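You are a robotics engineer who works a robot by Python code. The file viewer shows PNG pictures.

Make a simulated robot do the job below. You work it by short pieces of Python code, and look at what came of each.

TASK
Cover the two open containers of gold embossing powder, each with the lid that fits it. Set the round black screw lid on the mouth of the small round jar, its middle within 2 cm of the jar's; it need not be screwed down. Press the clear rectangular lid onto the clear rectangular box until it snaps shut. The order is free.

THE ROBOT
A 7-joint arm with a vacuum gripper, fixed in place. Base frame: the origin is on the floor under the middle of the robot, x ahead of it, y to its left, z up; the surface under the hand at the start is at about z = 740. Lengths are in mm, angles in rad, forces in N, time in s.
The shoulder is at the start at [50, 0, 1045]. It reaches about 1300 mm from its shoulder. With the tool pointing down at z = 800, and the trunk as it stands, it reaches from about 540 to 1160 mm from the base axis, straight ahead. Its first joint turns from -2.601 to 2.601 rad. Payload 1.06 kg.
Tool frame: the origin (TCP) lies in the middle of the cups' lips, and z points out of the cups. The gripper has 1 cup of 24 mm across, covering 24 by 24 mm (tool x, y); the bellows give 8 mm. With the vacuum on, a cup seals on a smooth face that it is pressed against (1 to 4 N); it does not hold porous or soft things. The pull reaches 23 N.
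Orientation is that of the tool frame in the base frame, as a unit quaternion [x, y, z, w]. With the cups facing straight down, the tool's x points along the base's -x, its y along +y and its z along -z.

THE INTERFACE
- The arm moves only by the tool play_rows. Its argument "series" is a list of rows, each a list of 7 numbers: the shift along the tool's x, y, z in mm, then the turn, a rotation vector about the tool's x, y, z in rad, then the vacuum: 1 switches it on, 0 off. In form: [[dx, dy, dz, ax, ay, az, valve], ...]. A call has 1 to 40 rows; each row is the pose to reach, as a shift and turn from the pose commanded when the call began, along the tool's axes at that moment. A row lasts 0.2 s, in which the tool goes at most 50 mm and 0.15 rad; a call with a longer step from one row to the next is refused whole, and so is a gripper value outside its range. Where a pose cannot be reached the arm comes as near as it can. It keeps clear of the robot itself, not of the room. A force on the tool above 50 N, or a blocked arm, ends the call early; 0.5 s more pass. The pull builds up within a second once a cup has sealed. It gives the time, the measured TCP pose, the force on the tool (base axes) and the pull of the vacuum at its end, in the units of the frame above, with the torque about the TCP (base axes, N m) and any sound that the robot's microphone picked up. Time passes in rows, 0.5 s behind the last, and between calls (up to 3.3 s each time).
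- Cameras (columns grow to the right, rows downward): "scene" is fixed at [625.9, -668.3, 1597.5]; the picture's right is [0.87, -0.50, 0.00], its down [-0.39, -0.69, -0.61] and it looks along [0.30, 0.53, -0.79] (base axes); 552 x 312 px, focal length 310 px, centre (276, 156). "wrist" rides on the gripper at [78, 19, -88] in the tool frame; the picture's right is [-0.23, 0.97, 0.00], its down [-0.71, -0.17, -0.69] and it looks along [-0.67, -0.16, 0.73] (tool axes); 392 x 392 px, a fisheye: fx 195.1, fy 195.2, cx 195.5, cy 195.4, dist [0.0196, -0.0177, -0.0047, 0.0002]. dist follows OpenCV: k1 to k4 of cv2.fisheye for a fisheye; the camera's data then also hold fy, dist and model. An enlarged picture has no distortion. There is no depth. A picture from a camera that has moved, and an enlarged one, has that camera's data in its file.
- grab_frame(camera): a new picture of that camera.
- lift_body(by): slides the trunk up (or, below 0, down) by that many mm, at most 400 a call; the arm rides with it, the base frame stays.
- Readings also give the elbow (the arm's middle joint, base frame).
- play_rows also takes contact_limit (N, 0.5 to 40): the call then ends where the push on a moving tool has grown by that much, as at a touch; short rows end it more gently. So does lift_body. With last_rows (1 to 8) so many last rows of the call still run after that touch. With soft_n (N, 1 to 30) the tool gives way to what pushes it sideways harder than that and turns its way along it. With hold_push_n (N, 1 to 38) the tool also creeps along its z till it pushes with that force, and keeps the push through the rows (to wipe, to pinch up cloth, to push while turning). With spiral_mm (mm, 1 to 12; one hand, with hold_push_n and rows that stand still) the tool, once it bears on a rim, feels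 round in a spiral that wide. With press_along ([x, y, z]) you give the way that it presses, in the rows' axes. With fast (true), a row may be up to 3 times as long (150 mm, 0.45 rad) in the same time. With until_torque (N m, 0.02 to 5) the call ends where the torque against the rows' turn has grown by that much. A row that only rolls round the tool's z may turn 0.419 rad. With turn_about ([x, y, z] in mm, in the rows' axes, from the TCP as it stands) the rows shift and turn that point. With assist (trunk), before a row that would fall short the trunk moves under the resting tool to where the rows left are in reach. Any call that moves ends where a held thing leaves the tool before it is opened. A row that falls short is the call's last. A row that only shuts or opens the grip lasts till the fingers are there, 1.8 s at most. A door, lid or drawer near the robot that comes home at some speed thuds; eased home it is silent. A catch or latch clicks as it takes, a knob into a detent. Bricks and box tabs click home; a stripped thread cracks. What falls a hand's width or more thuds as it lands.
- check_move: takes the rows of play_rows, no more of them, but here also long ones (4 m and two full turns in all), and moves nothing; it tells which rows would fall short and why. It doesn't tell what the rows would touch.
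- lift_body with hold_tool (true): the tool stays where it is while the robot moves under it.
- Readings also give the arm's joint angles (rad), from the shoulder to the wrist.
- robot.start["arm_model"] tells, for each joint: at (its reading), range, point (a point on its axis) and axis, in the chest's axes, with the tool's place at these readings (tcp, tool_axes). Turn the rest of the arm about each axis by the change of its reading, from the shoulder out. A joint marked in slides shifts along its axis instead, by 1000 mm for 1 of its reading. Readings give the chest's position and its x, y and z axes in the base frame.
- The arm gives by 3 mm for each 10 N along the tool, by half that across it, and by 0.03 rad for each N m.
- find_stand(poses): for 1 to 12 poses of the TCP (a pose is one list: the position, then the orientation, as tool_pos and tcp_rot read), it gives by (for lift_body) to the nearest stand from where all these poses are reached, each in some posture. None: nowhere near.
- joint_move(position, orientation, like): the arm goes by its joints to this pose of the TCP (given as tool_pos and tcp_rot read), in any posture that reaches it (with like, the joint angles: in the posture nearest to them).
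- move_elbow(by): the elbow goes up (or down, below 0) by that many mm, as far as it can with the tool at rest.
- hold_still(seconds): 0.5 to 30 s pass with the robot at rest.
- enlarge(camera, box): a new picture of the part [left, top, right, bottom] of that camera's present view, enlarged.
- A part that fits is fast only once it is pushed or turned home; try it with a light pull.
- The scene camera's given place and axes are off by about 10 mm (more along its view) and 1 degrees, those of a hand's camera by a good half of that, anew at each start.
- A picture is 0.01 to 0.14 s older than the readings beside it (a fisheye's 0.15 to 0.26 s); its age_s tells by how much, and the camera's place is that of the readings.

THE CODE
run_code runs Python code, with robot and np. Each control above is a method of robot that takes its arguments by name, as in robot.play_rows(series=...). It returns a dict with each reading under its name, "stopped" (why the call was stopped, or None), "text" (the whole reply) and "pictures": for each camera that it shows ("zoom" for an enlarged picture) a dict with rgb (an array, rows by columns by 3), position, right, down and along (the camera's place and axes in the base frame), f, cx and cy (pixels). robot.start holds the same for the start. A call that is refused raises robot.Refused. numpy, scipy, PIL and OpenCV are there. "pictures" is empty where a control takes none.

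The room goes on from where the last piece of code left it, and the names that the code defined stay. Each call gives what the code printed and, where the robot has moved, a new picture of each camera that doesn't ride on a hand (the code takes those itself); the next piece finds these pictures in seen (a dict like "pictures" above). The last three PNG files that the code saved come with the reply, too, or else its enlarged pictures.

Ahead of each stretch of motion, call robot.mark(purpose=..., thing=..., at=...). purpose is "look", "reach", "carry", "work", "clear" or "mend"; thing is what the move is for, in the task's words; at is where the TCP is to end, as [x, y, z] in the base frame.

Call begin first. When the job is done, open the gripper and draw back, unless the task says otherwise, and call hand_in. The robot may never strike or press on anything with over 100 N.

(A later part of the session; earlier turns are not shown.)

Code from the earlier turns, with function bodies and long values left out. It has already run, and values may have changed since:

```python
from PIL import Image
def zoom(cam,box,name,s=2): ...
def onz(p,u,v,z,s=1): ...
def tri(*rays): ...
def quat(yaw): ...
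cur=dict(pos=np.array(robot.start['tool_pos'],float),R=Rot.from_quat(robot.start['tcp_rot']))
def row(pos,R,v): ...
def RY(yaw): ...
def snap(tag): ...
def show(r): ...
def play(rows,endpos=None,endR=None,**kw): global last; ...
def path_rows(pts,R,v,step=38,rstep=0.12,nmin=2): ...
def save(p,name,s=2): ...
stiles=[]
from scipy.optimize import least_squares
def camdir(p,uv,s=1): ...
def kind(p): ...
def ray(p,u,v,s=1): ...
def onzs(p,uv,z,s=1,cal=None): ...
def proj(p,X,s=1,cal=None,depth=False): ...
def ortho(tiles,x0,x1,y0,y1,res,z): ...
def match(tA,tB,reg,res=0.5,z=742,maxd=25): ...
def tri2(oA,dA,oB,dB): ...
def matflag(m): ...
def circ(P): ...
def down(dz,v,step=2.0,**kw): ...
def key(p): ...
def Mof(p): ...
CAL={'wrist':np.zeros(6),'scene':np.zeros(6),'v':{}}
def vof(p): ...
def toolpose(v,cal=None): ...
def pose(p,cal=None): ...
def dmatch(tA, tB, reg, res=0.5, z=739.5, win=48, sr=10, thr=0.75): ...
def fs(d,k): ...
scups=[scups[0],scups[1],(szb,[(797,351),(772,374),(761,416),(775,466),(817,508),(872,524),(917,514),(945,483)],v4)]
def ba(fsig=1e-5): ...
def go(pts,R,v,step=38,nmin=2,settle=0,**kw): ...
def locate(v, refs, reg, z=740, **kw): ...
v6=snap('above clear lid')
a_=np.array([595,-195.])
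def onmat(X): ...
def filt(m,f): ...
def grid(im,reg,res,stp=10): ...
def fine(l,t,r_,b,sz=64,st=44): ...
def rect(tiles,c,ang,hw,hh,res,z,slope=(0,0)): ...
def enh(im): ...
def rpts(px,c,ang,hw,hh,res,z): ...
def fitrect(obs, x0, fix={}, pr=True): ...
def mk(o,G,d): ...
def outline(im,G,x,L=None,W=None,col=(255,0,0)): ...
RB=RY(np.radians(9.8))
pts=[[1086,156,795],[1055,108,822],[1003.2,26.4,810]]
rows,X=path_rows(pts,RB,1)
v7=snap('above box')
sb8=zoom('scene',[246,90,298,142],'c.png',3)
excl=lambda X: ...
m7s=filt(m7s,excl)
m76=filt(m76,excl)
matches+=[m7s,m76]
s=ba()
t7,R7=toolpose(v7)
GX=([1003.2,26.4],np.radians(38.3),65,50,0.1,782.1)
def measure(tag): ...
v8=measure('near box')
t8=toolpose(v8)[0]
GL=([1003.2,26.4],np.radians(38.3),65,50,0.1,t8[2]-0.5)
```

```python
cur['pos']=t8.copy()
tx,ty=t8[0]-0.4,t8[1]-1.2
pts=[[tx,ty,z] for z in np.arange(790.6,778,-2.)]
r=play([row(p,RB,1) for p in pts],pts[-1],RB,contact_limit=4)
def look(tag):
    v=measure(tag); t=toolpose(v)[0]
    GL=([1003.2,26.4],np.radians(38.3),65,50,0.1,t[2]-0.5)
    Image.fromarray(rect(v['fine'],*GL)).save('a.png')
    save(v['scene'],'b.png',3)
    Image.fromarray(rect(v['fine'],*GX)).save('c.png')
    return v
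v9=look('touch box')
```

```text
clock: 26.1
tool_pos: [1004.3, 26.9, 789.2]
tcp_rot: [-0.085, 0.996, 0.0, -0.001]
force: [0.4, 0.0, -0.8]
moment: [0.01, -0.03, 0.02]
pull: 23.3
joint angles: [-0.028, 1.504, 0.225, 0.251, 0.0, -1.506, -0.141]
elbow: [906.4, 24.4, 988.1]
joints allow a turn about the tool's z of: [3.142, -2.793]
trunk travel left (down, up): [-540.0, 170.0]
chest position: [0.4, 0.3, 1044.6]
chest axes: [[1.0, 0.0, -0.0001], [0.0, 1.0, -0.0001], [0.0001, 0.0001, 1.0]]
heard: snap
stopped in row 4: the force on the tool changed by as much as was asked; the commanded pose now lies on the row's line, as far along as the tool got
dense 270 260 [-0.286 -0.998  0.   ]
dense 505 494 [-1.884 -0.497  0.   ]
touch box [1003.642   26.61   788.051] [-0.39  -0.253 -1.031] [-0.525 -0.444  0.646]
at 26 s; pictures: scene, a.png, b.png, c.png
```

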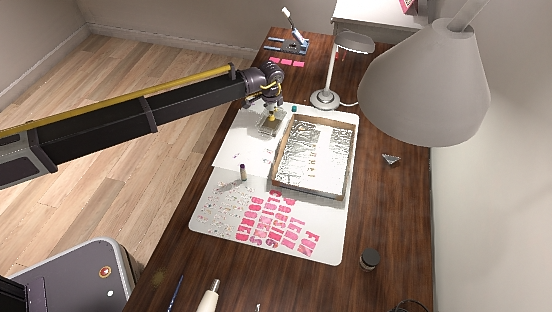

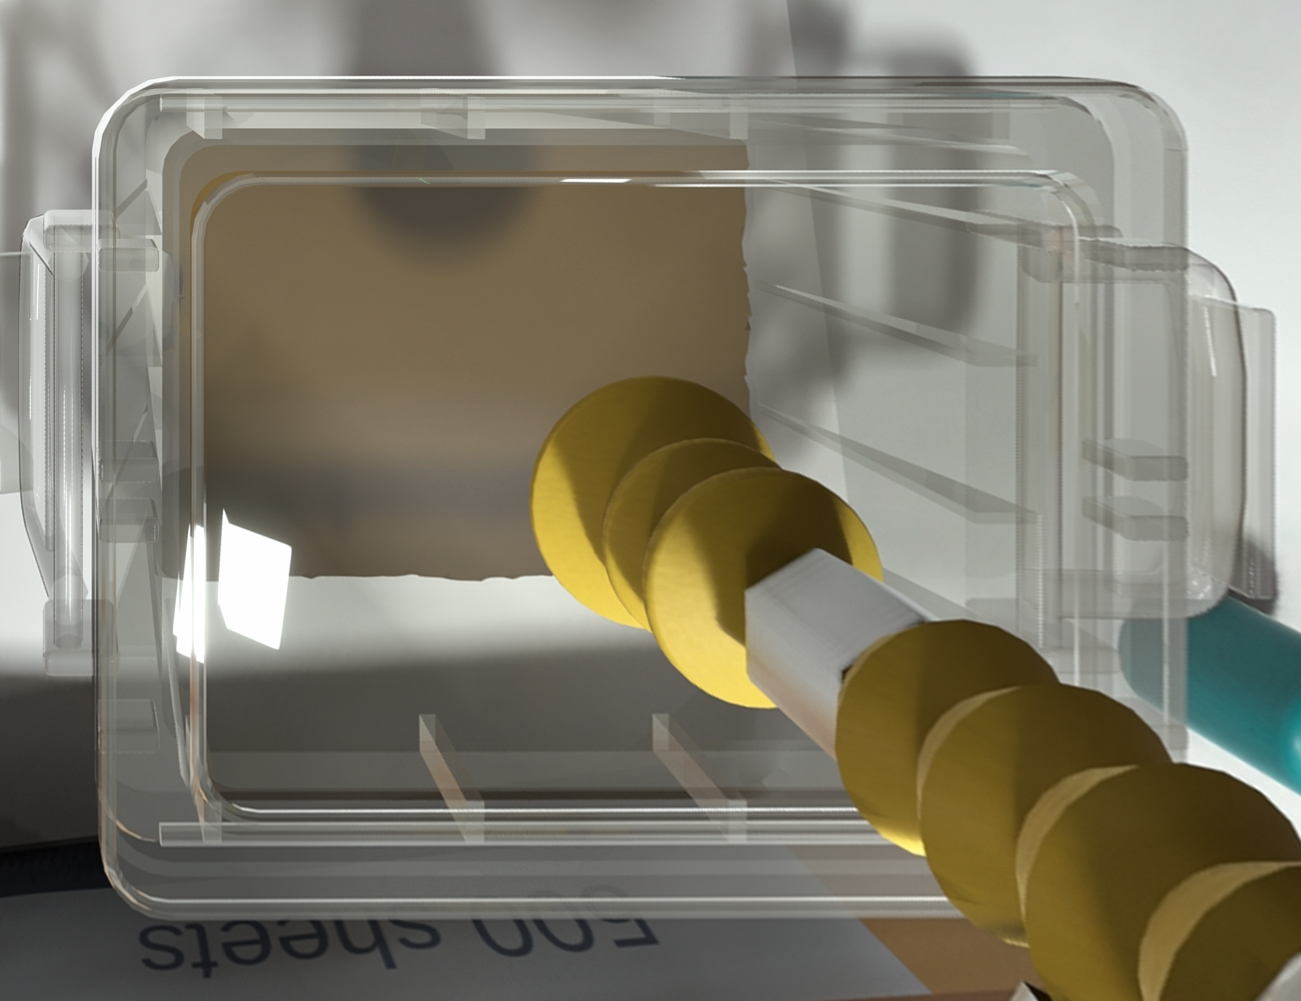

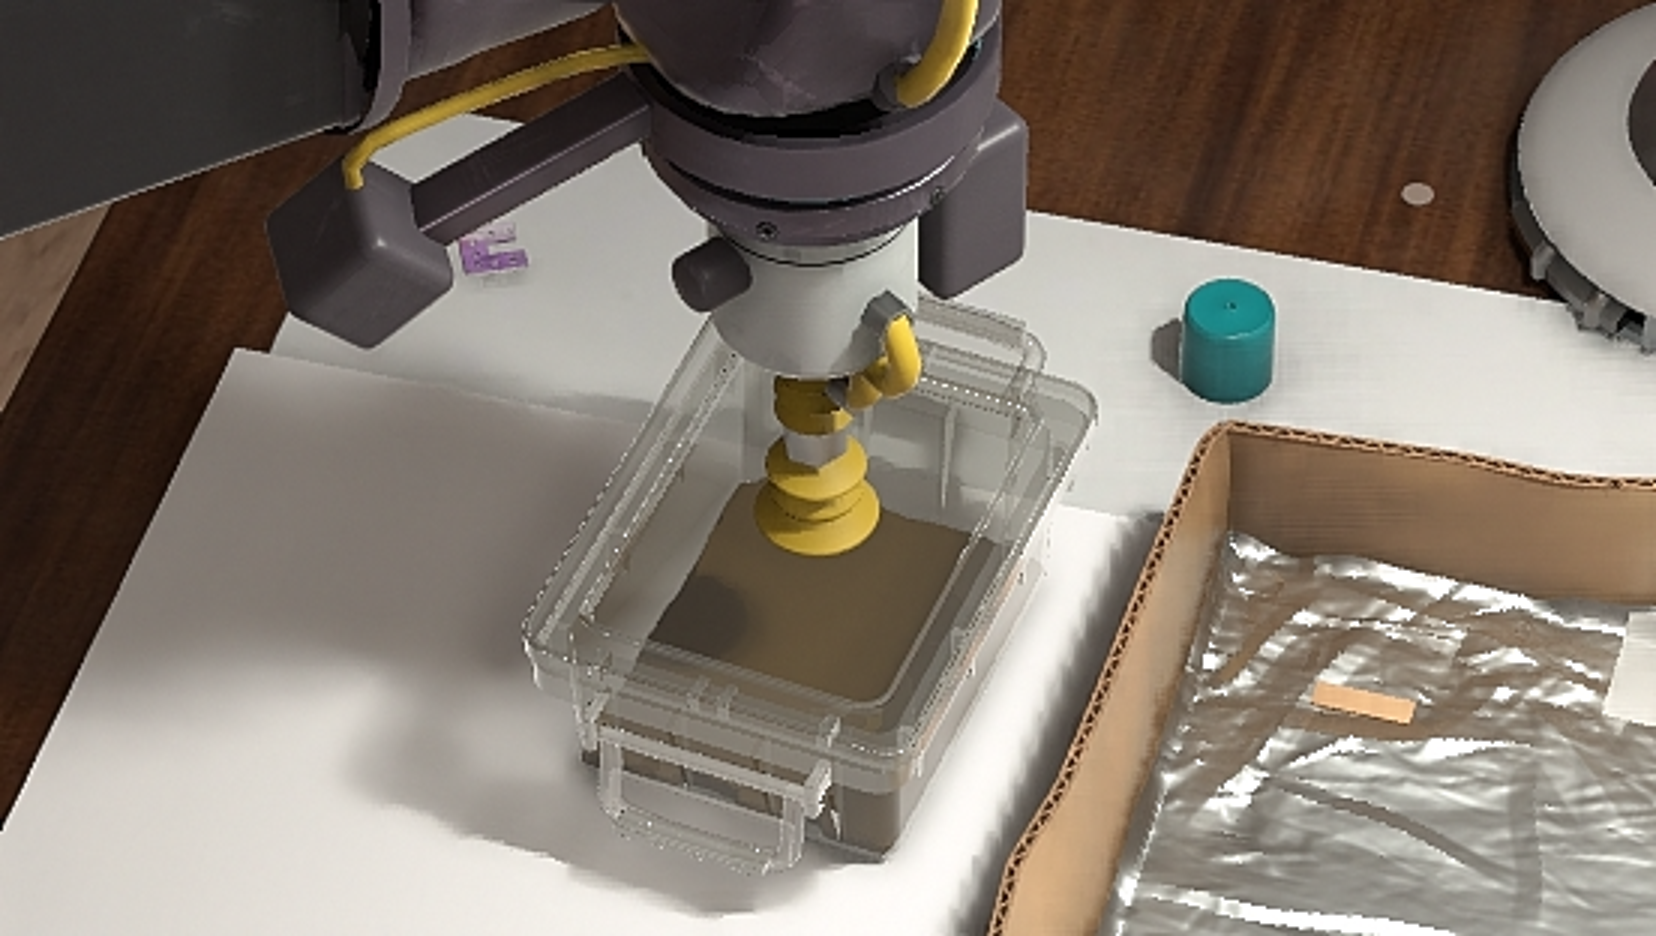

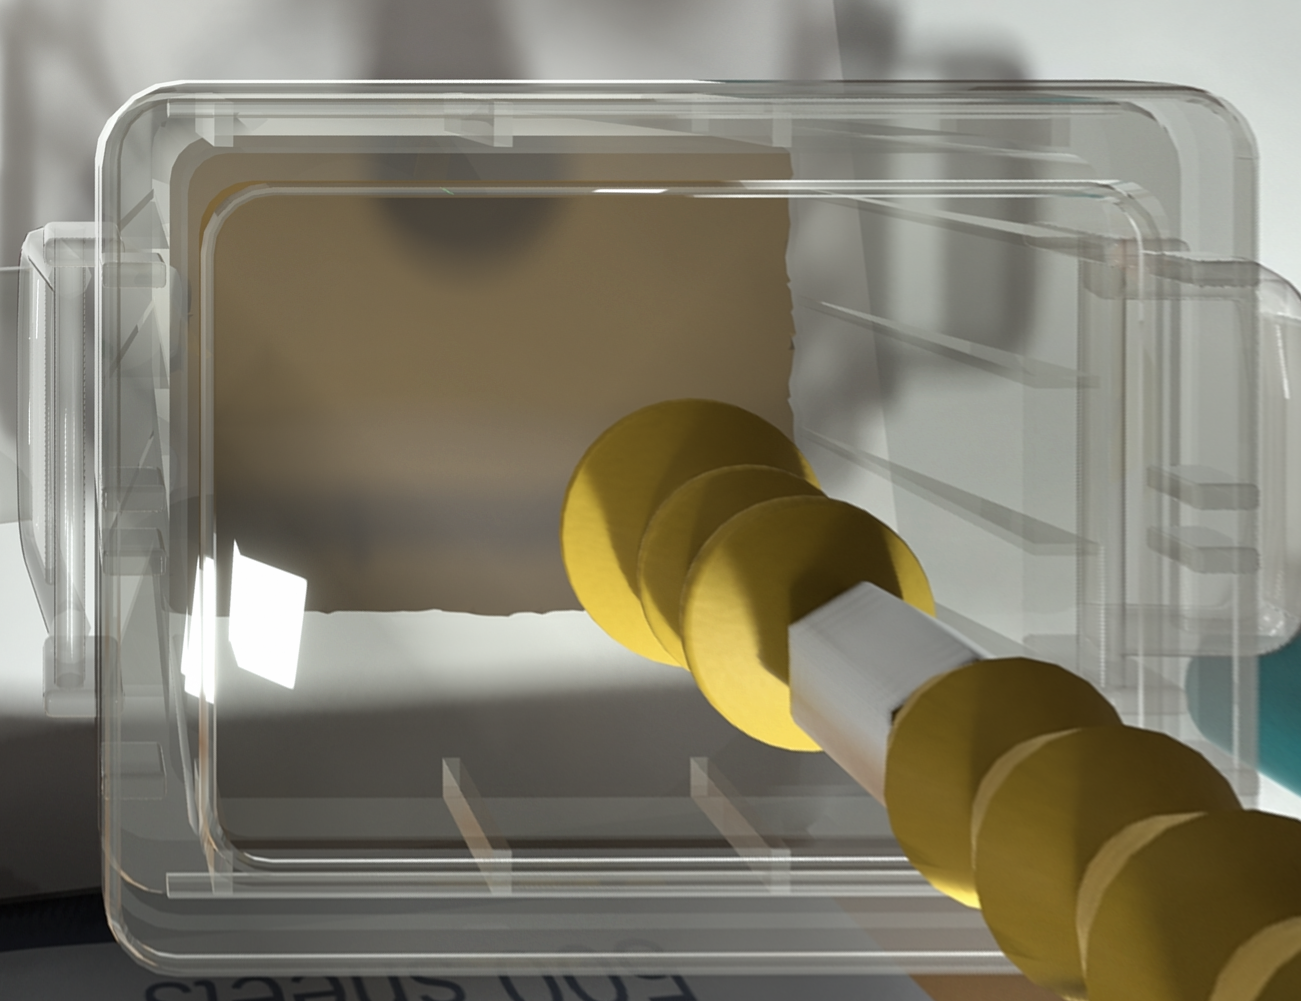

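```python
robot.mark(purpose='work',thing='clear rectangular lid',at=[1003.7,26.6,786])
r=robot.play_rows(series=[[0,0,0,0,0,0,1]]*5,hold_push_n=18); last=r; show(r)
v10=look('pressed')
```

```text
clock: 27.4
tool_pos: [1003.2, 25.5, 784.0]
tcp_rot: [-0.085, 0.996, 0.0, 0.001]
force: [0.7, -0.6, 14.5]
mean force: [0.77, 0.19, 12.55]
moment: [-0.02, 0.03, -0.03]
pull: 22.4
joint angles: [-0.028, 1.499, 0.227, 0.251, 0.0, -1.499, -0.143]
elbow: [903.8, 22.5, 985.6]
joints allow a turn about the tool's z of: [3.142, -2.793]
trunk travel left (down, up): [-540.0, 170.0]
chest position: [-1.8, -0.2, 1044.9]
chest axes: [[1.0, 0.0, 0.0013], [0.0, 1.0, 0.0], [-0.0013, 0.0, 1.0]]
dense 221 191 [3.511 2.768 0.   ]
dense 493 482 [1.467 1.375 0.   ]
pressed [1003.051   26.125  785.079] [-0.025  0.389  1.059] [-0.336  0.527  0.809]
at 27 s; pictures: scene, a.png, b.png, c.png
```

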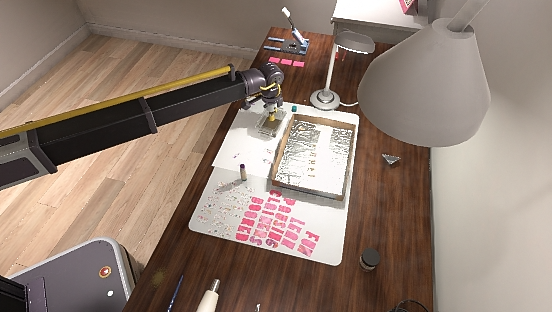

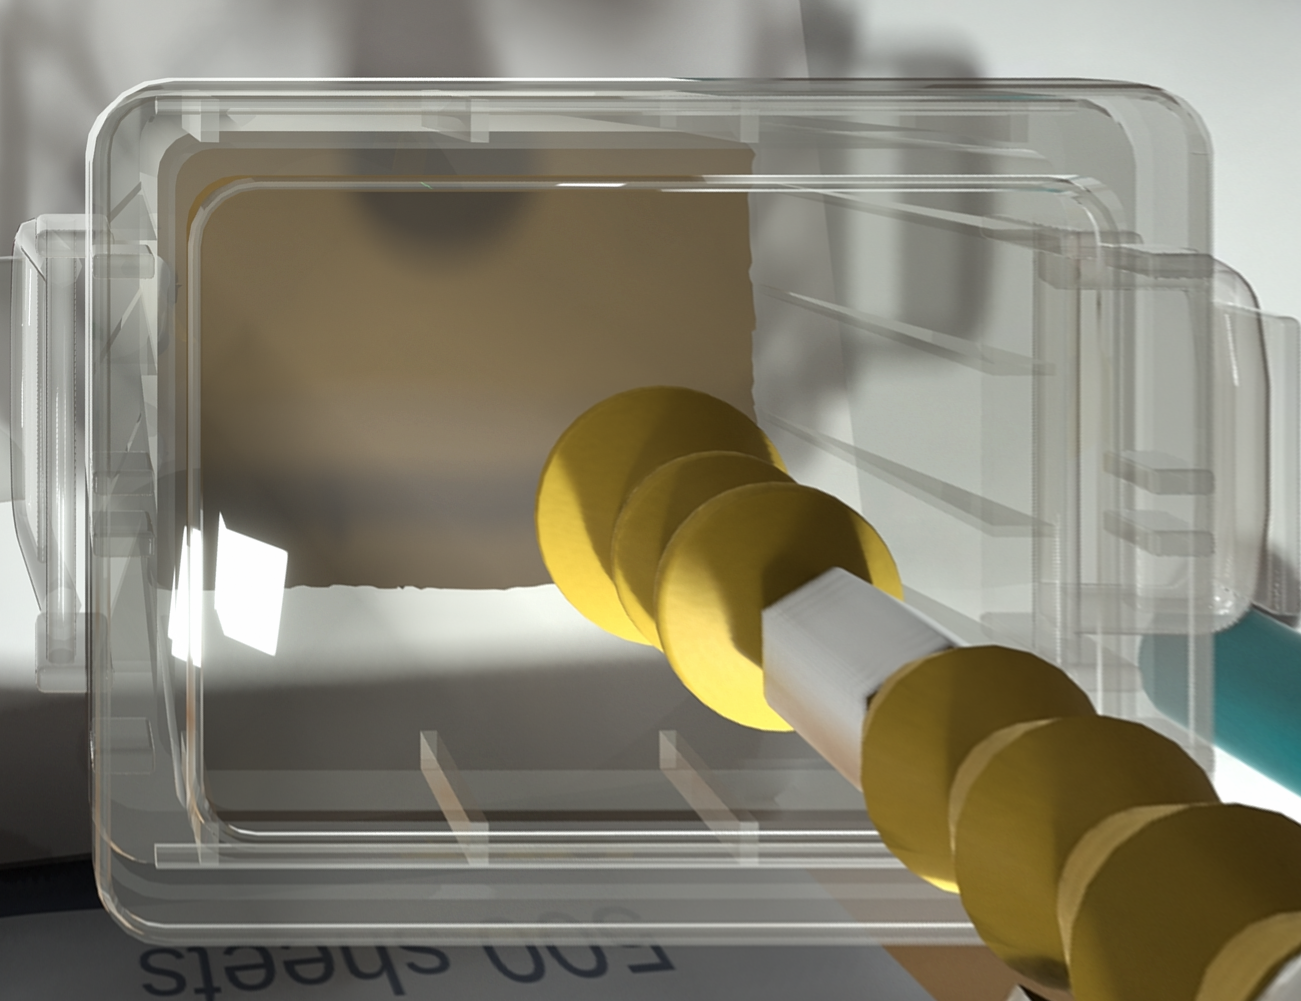

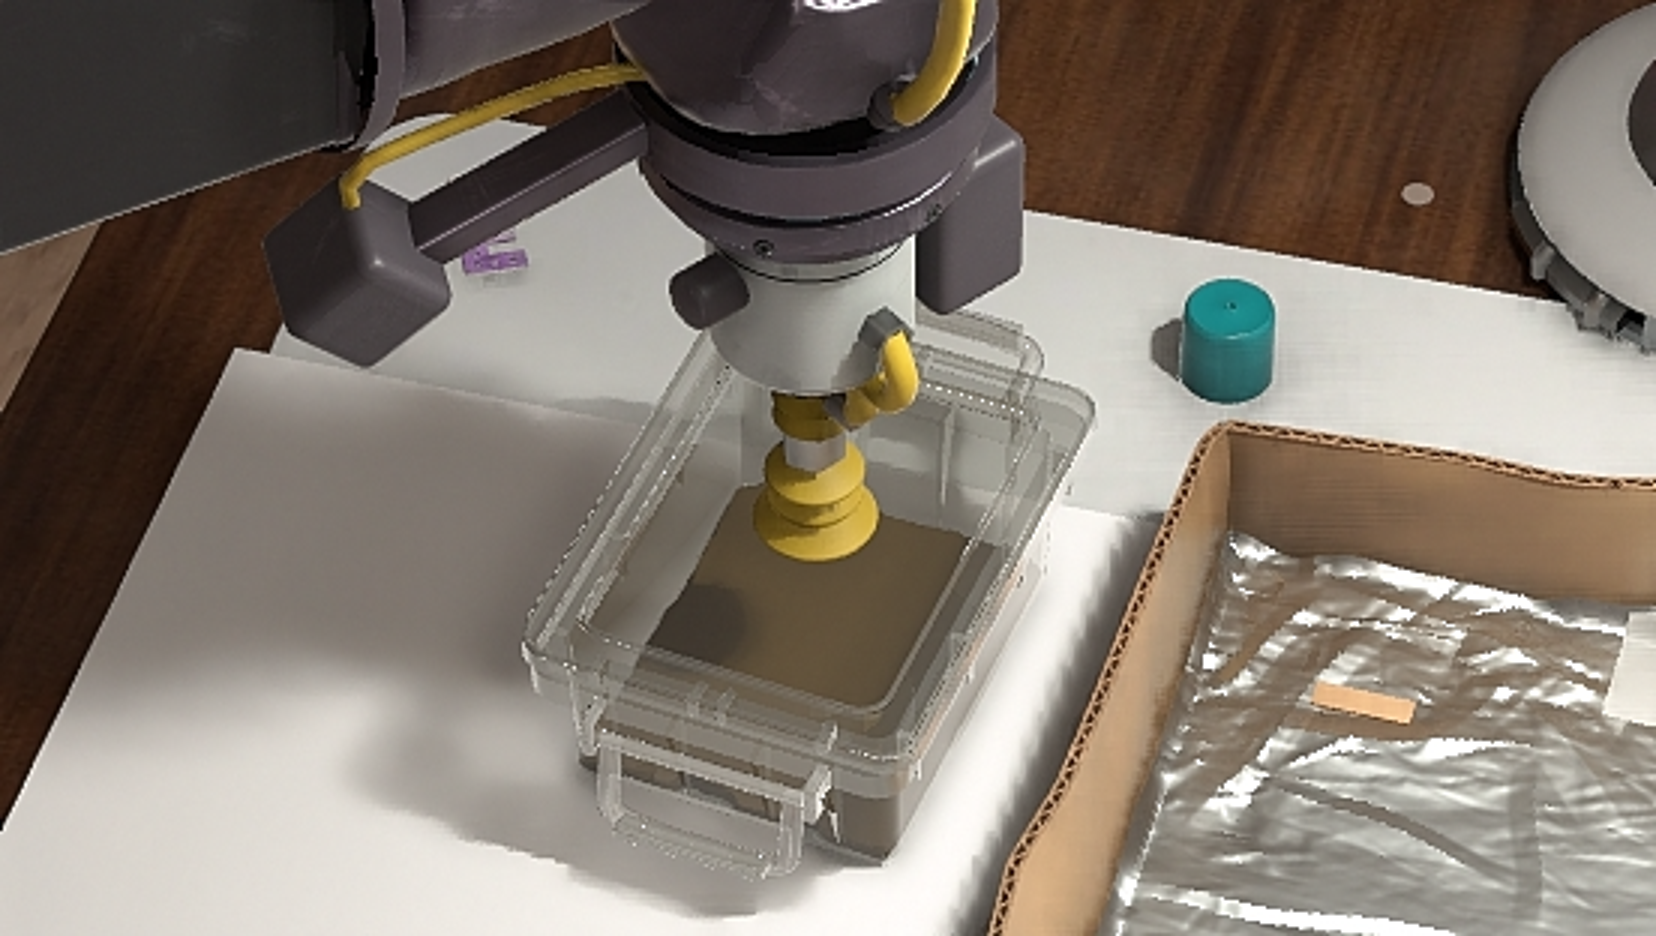

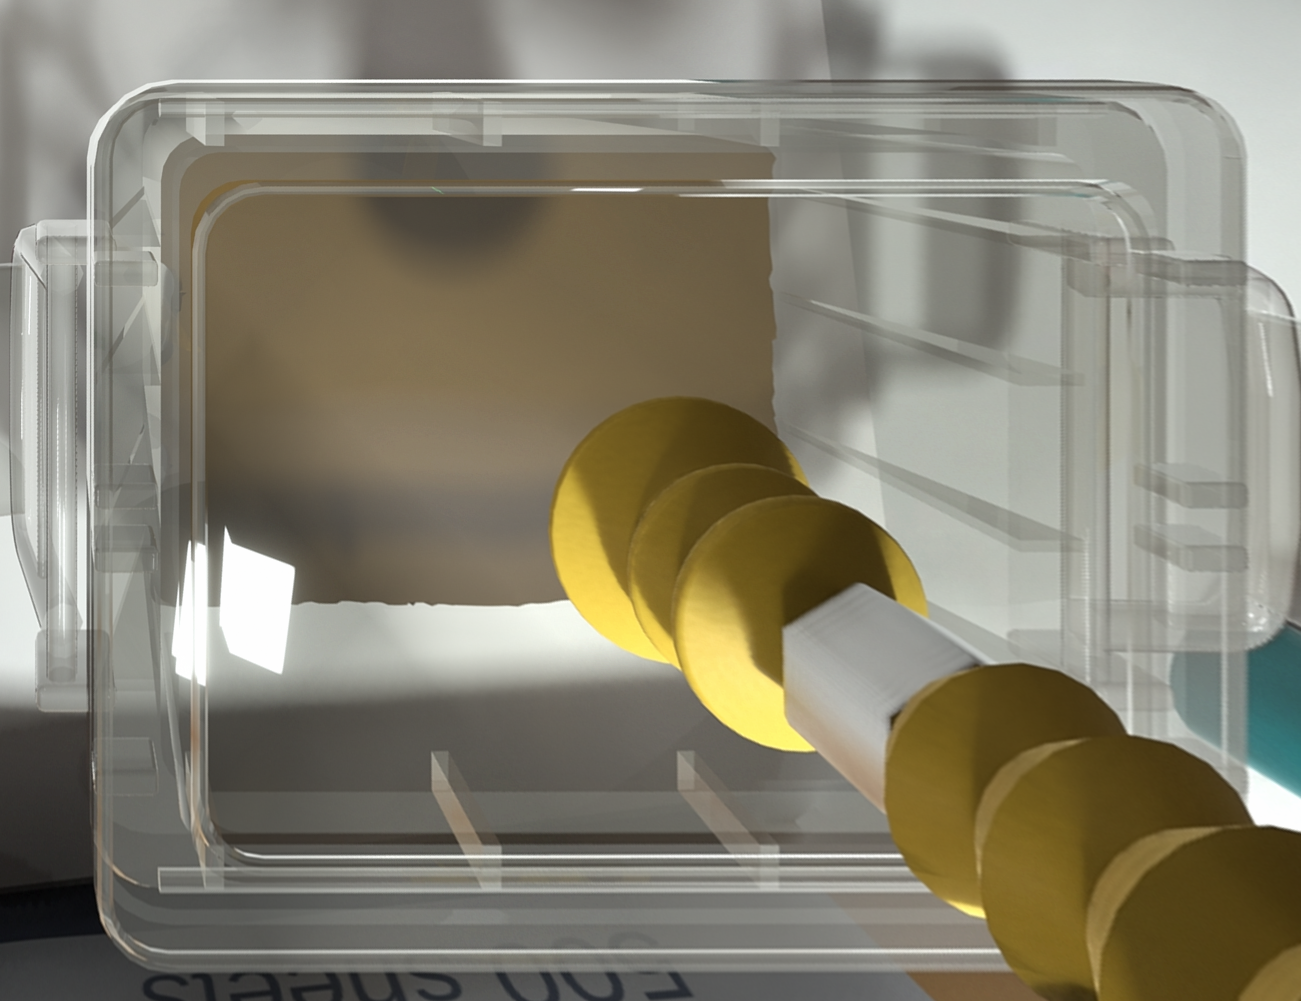

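```python
robot.mark(purpose='work',thing='clear rectangular lid',at=[1003.5,26.3,792])
r=robot.play_rows(series=[[0,0,-z,0,0,0,1] for z in (4,8,10.5,12.5,12.5,12.5)]); last=r; show(r)
v11=look('pulled')
```

```text
clock: 28.8
tool_pos: [1003.4, 25.5, 789.7]
tcp_rot: [-0.084, 0.996, 0.001, -0.001]
force: [-1.1, 0.1, -0.1]
mean force: [0.0, 0.09, -0.92]
moment: [0.04, 0.0, -0.01]
pull: 22.6
joint angles: [-0.028, 1.504, 0.225, 0.251, 0.0, -1.508, -0.143]
elbow: [903.3, 23.3, 990.0]
joints allow a turn about the tool's z of: [3.142, -2.793]
trunk travel left (down, up): [-540.0, 170.0]
chest position: [-0.3, -0.9, 1044.8]
chest axes: [[1.0, 0.0, -0.0001], [0.0, 1.0, 0.0], [0.0001, 0.0, 1.0]]
dense 276 265 [0.227 0.356 0.   ]
dense 500 486 [-1.211  0.392  0.   ]
pulled [1003.212   26.036  789.198] [-0.194  0.422 -0.418] [-1.083  0.391  1.869]
at 29 s; pictures: scene, a.png, b.png, c.png
```

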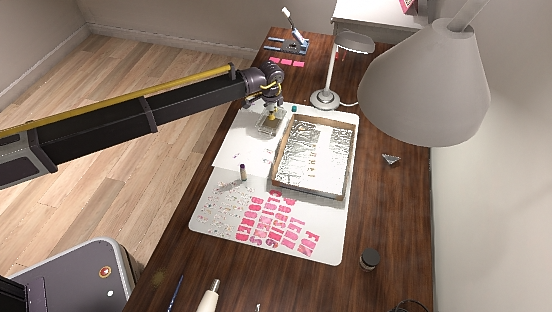

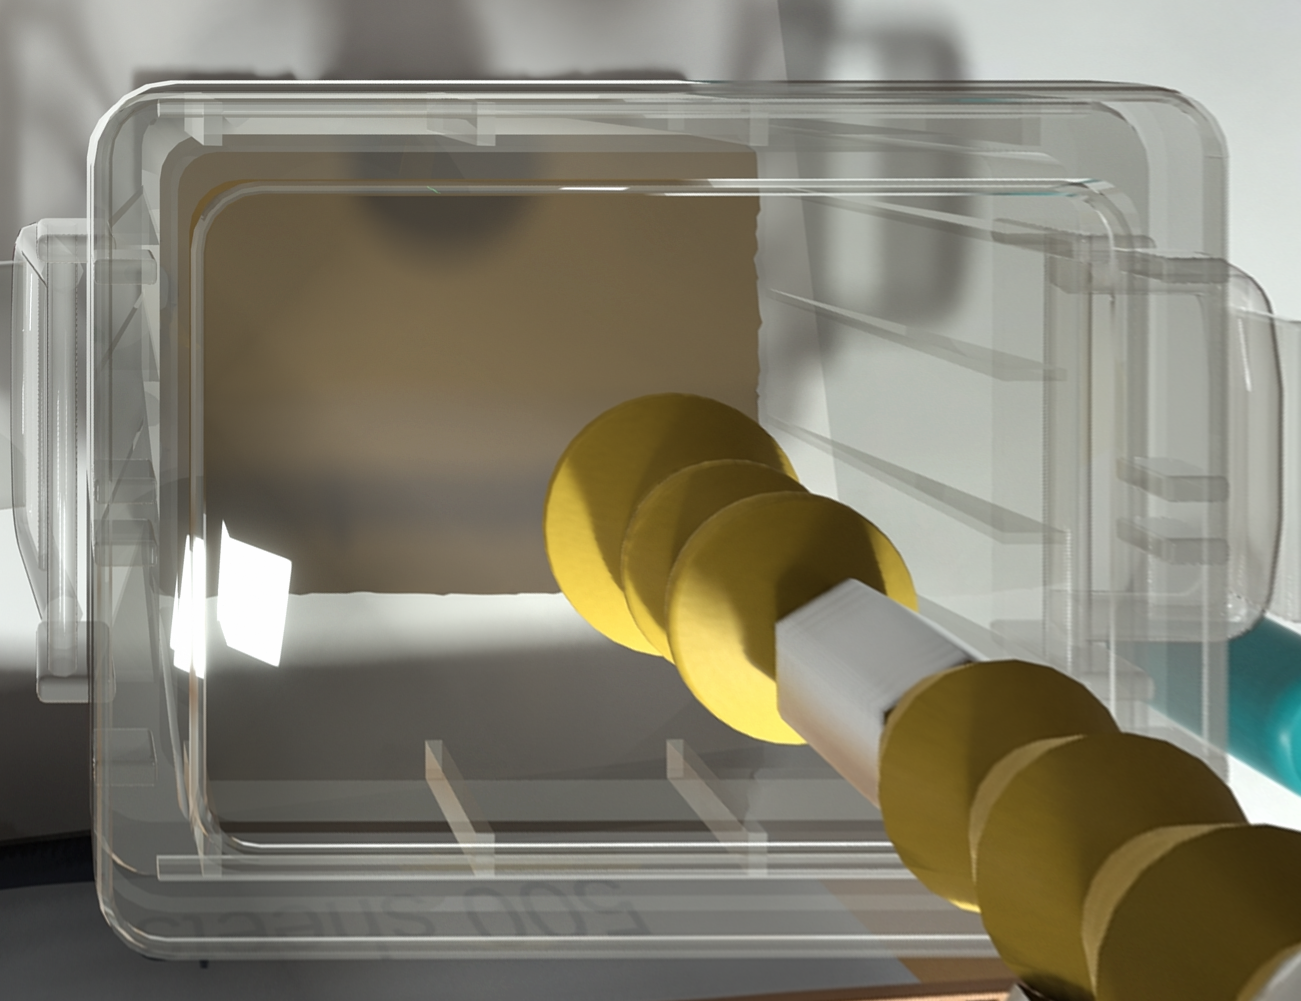

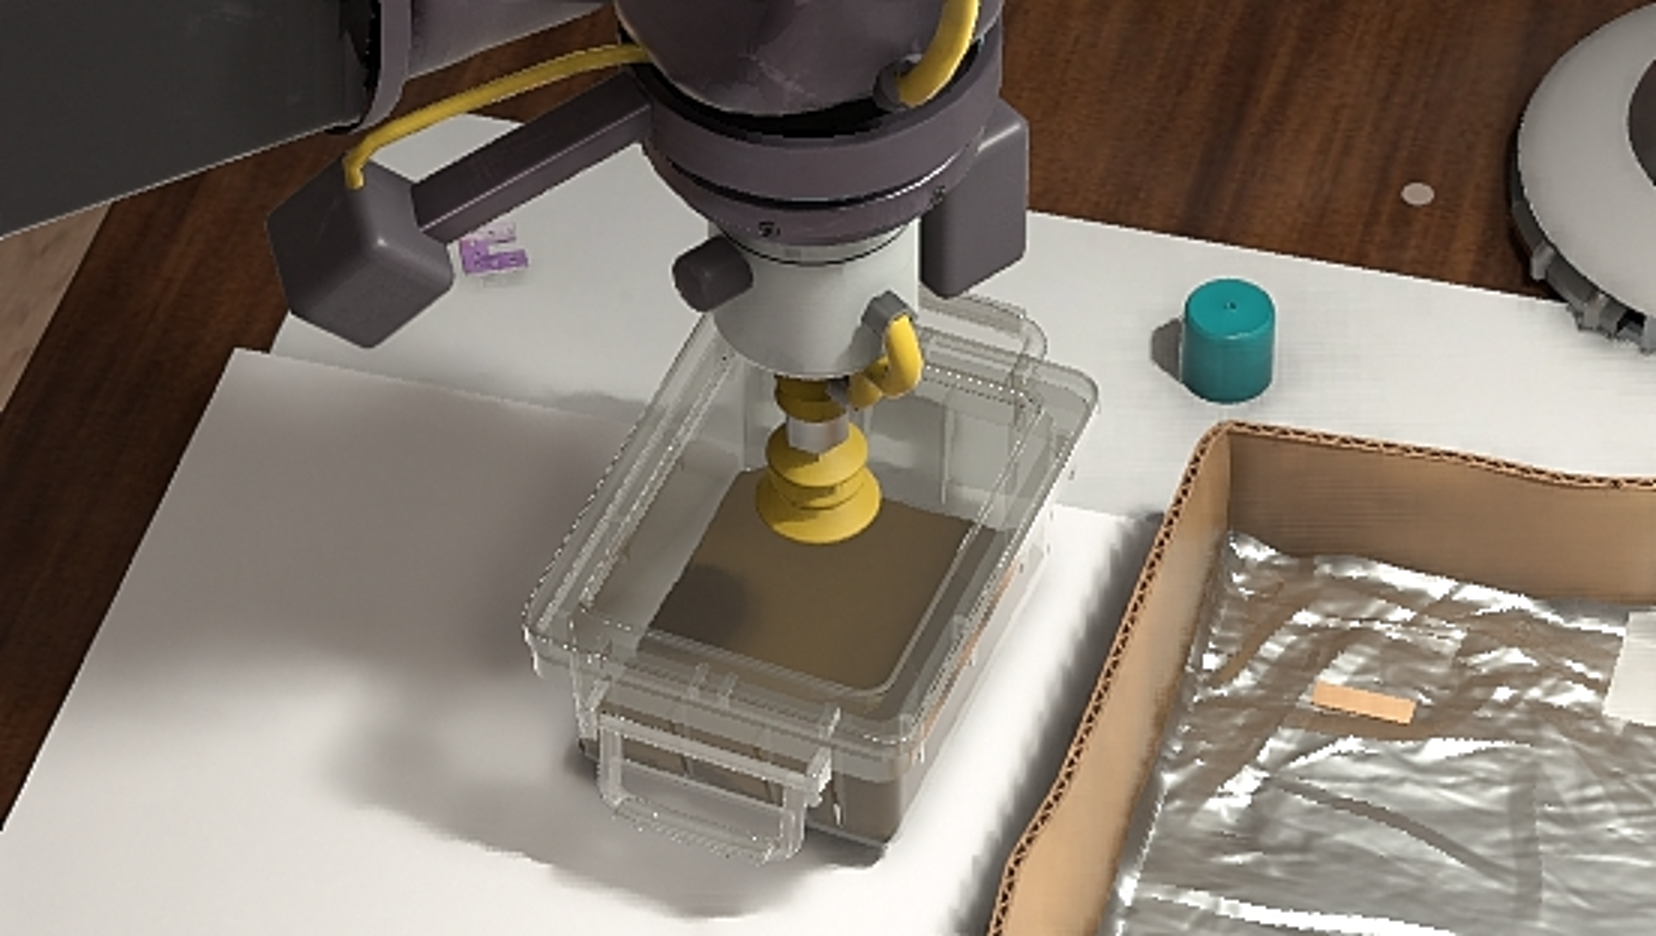

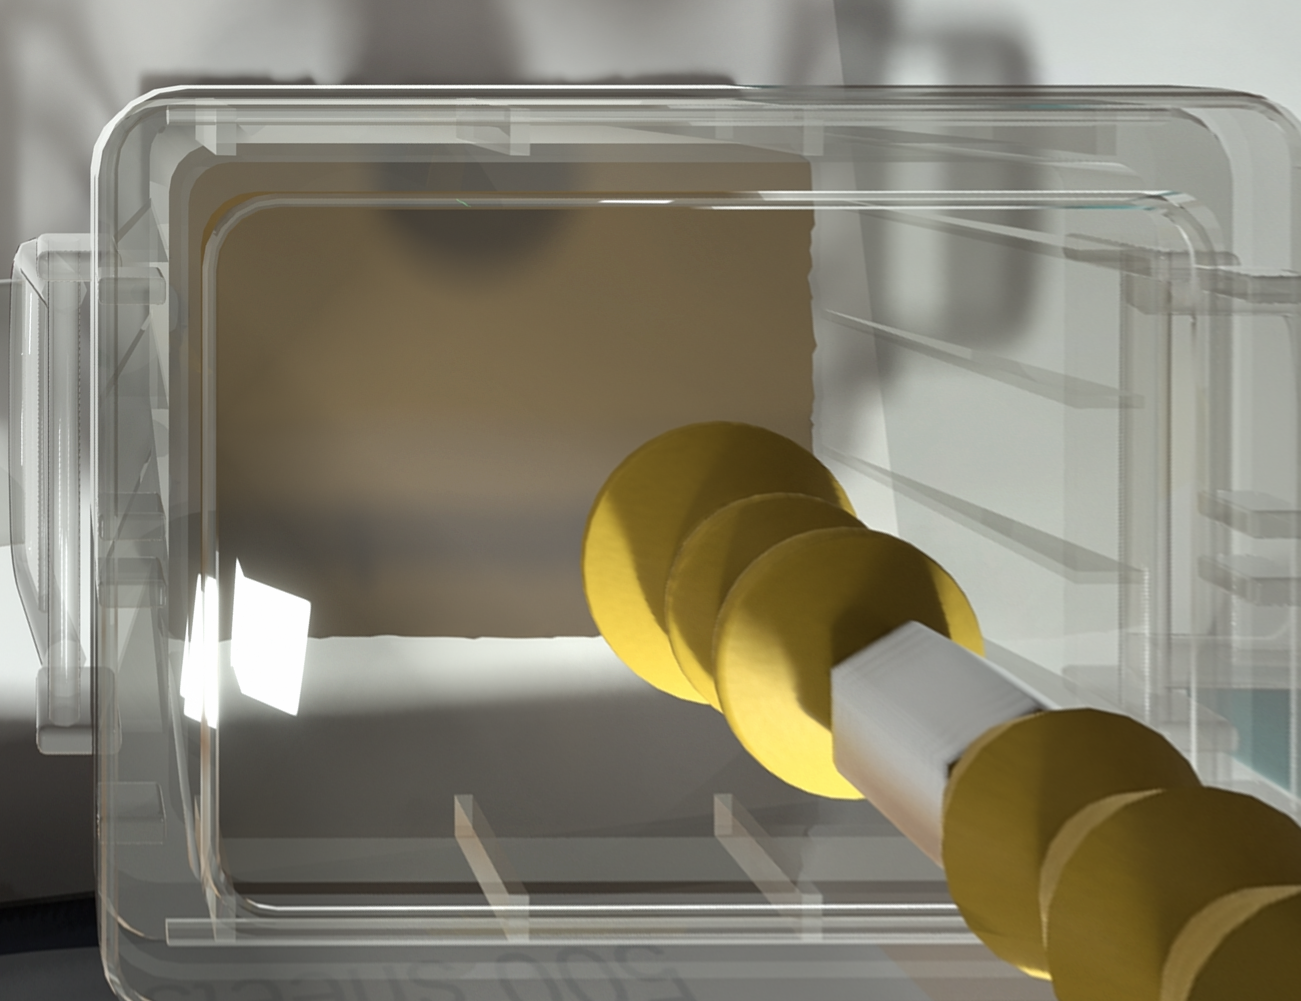

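```python
robot.mark(purpose='work',thing='clear rectangular box',at=[1003.3,26,785])
r=robot.play_rows(series=[[0,0,z,0,0,0,1] for z in (2,4,5.5,7,8)],contact_limit=2.5); last=r; show(r)
assert r['stopped'] or r['force'][2]>0.5
robot.mark(purpose='clear',thing='clear rectangular lid',at=[940,40,900])
r=robot.play_rows(series=[[0,0,0,0,0,0,0]]); print(r['pull'],r['force'],r['stopped']); last=r
assert r['pull']<2
cur['pos']=np.array(r['tool_pos'],float); cur['R']=RB
r=go([[1000,27,830],[940,40,900]],RB,0)
f1=zoom('scene',[246,96,298,148],'a.png',3)
f2=zoom('scene',[343,234,395,286],'b.png',2)
f3=zoom('wrist',[120,90,270,220],'c.png',3)
```

```text
clock: 30.1
tool_pos: [1004.1, 26.5, 784.0]
tcp_rot: [-0.084, 0.996, 0.001, -0.001]
force: [0.5, -0.1, 0.4]
moment: [-0.01, 0.0, -0.04]
pull: 22.9
joint angles: [-0.028, 1.501, 0.227, 0.251, 0.0, -1.503, -0.143]
elbow: [904.1, 24.6, 986.7]
joints allow a turn about the tool's z of: [3.142, -2.793]
trunk travel left (down, up): [-540.0, 170.0]
chest position: [-0.4, -0.8, 1044.8]
chest axes: [[1.0, 0.0, 0.0], [0.0, 1.0, -0.0001], [0.0, 0.0001, 1.0]]
stopped in row 4: the force on the tool changed by as much as was asked; the commanded pose now lies on the row's line, as far along as the tool got
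0.0 [-0.3, 1.2, 2.1] None
clock: 32.2
tool_pos: [941.0, 40.1, 898.5]
tcp_rot: [-0.084, 0.996, 0.001, 0.0]
force: [-0.6, -0.4, -0.2]
moment: [0.02, 0.0, 0.02]
pull: 0.1
joint angles: [-0.045, 1.623, 0.194, 0.218, 0.0, -1.623, -0.124]
elbow: [841.7, 36.2, 1087.0]
joints allow a turn about the tool's z of: [3.142, -2.793]
trunk travel left (down, up): [-540.0, 170.0]
chest position: [-0.3, -0.8, 1044.8]
chest axes: [[1.0, 0.0, 0.0], [0.0, 1.0, -0.0001], [0.0, 0.0001, 1.0]]
a.png 6.00 times; it has an f, cx and cy of its own (312, 552, 3) {'position': array([ 625.9, -668.3, 1597.5]), 'right': array([ 0.868, -0.497,  0.   ]), 'down': array([-0.394, -0.689, -0.608]), 'along': array([ 0.302,  0.528, -0.794]), 'f': 1857.5, 'cx': 300.0, 'cy': 360.0, 'age_s': 0.04}
b.png 6.00 times; it has an f, cx and cy of its own (312, 552, 3) {'position': array([ 625.9, -668.3, 1597.5]), 'right': array([ 0.868, -0.497,  0.   ]), 'down': array([-0.394, -0.689, -0.608]), 'along': array([ 0.302,  0.528, -0.794]), 'f': 1857.5, 'cx': -282.0, 'cy': -468.0, 'age_s': 0.04}
c.png 2.23 times; it has an f, cx and cy of its own (392, 392, 3) {'position': array([861.2,  47.1, 986.7]), 'right': array([ 0.067,  0.998, -0.001]), 'down': array([ 0.728, -0.049,  0.684]), 'along': array([ 0.683, -0.046, -0.729]), 'f': 435.9, 'cx': 197.3, 'cy': 304.5, 'age_s': 0.191}
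at 32 s; pictures: scene, a.png, b.png, c.png
```

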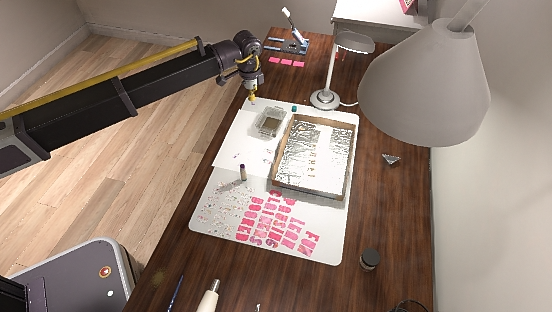

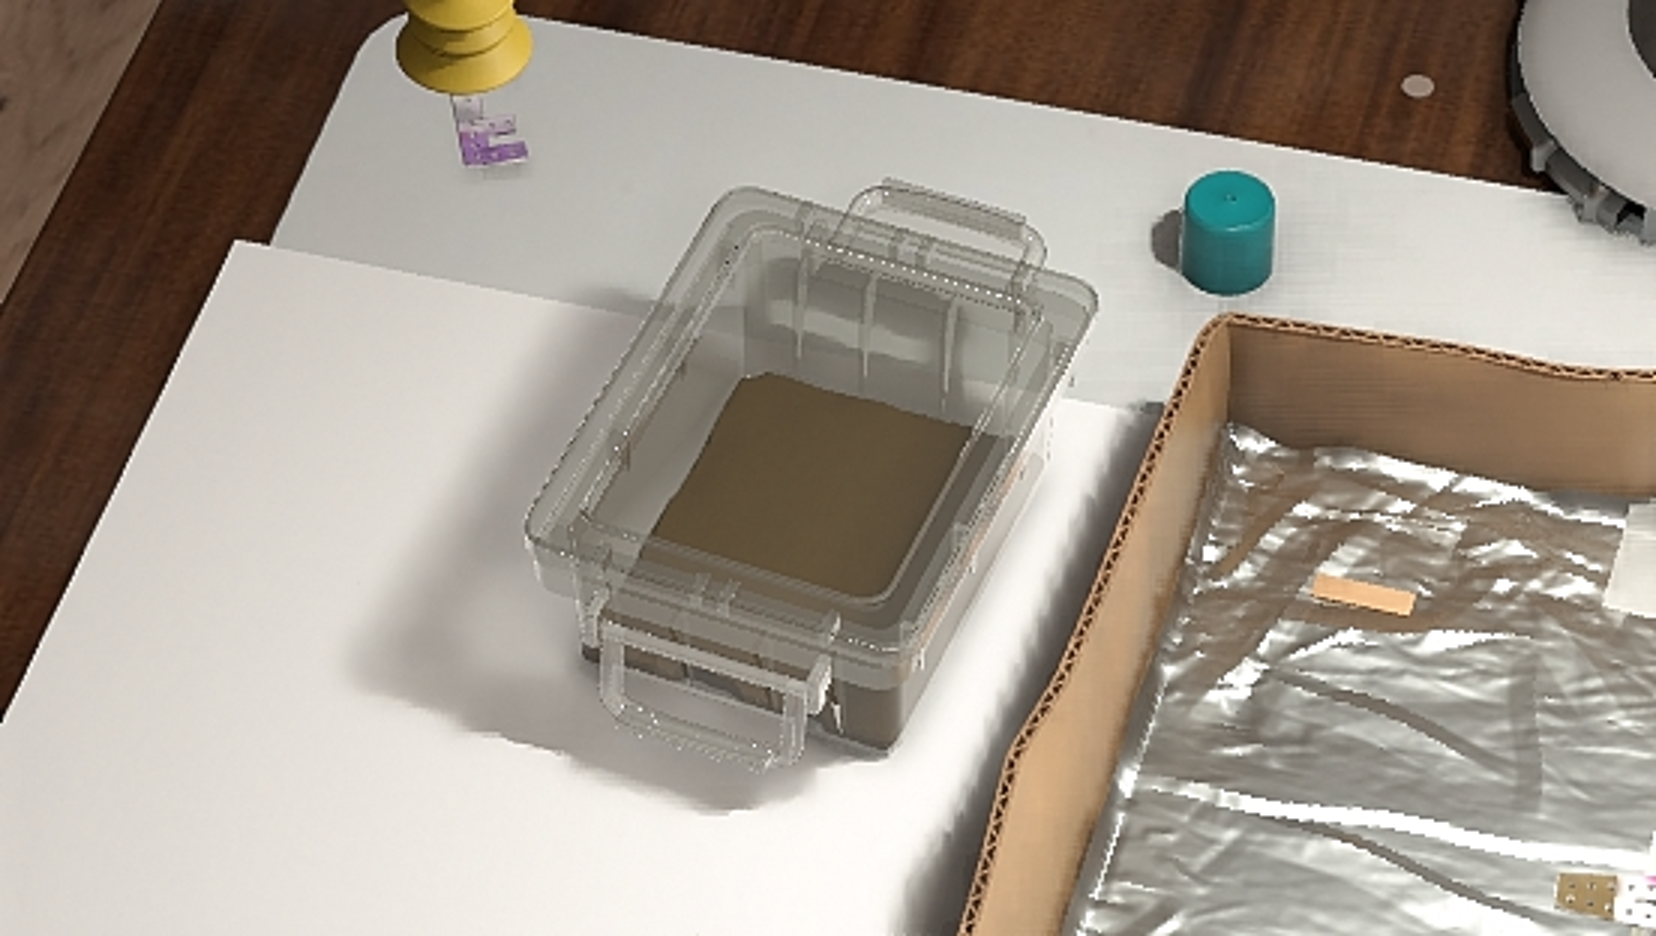

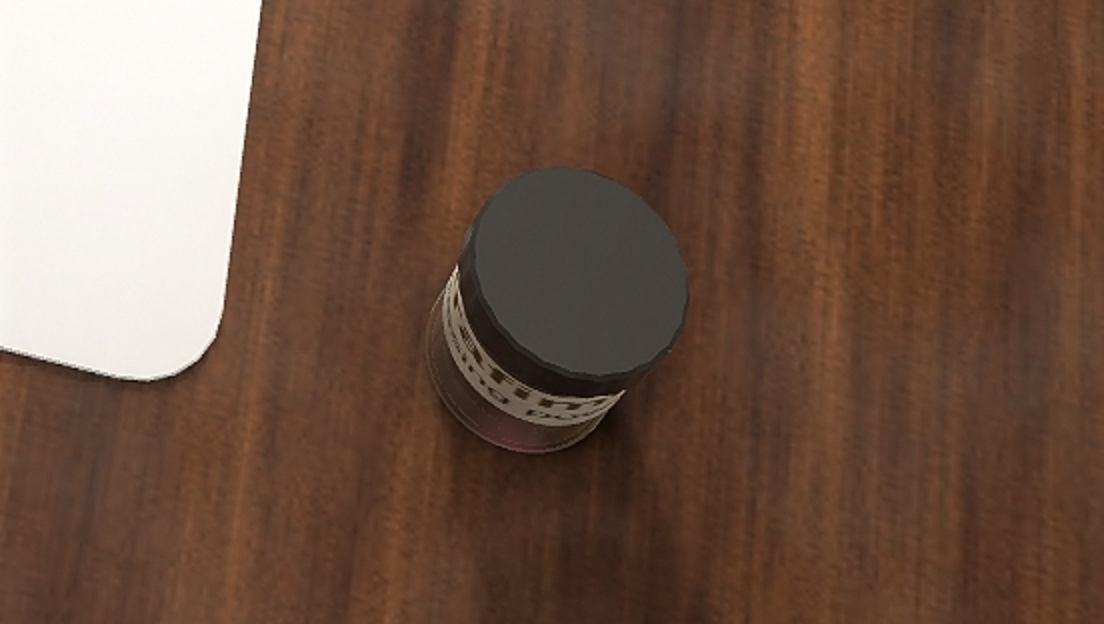

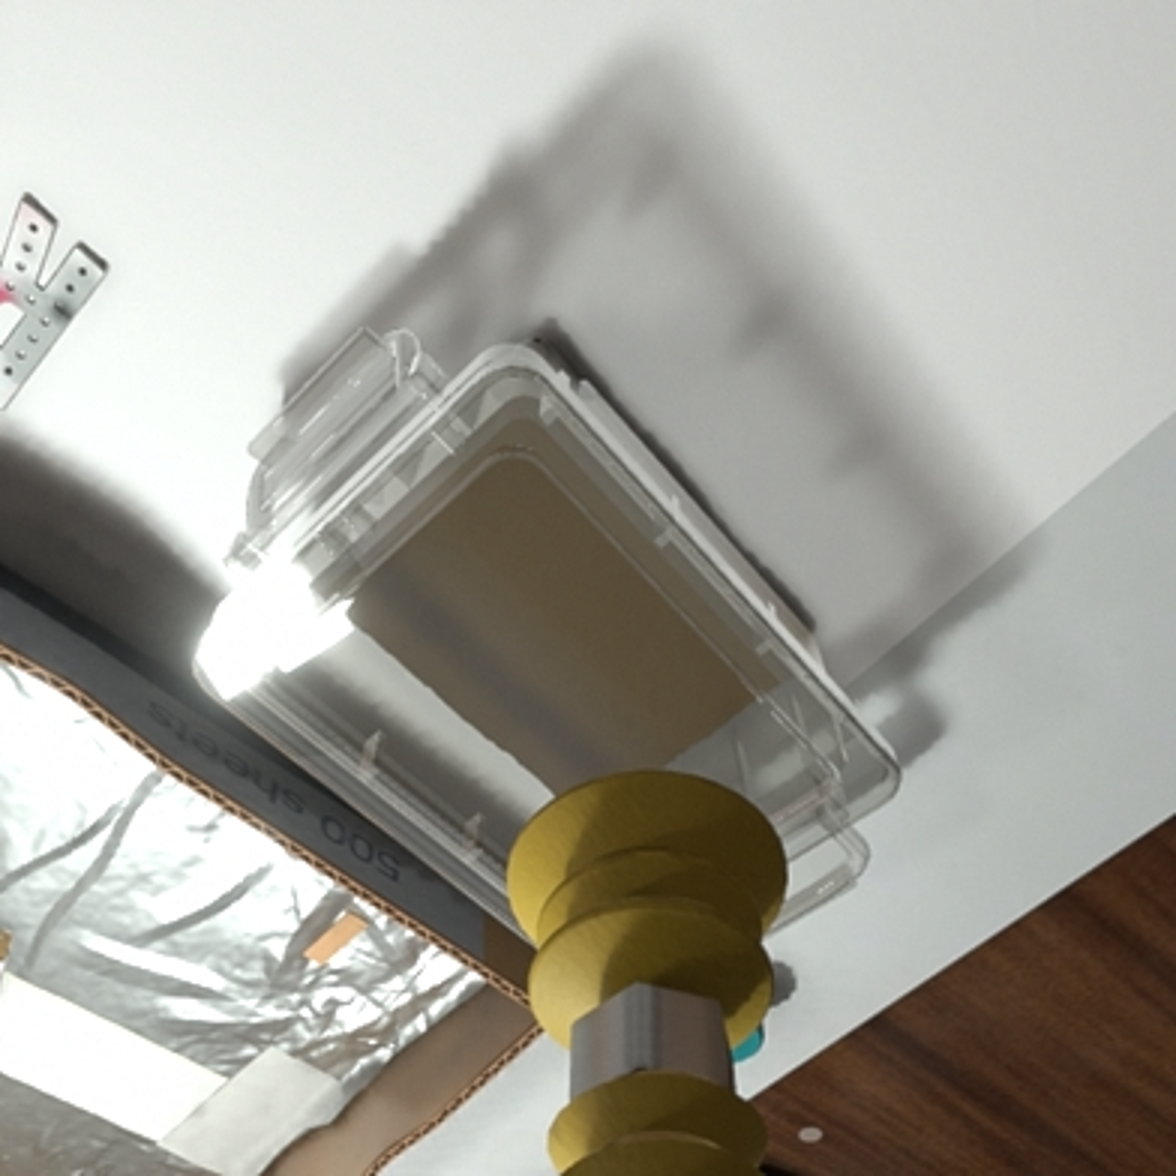

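```python
print('lid',circ(onzs(f2,[(474,245),(490,197),(530,171),(575,168),(630,190),(672,235),(687,290),(672,342),(630,371),(580,372),(525,345),(487,297)],797.5,2)))
print('jar foot',circ(onzs(f2,[(425,345),(431,383),(452,418),(485,443),(525,453),(562,447),(592,429)],740.7,2)))
```

```text
lid [ 981.57  -540.032   22.406    0.271]
jar foot [ 979.982 -540.605   20.42     0.227]
at 32 s; pictures: none, as the robot has not moved
```

Request:
hand_in()

```text
Handed in.
```

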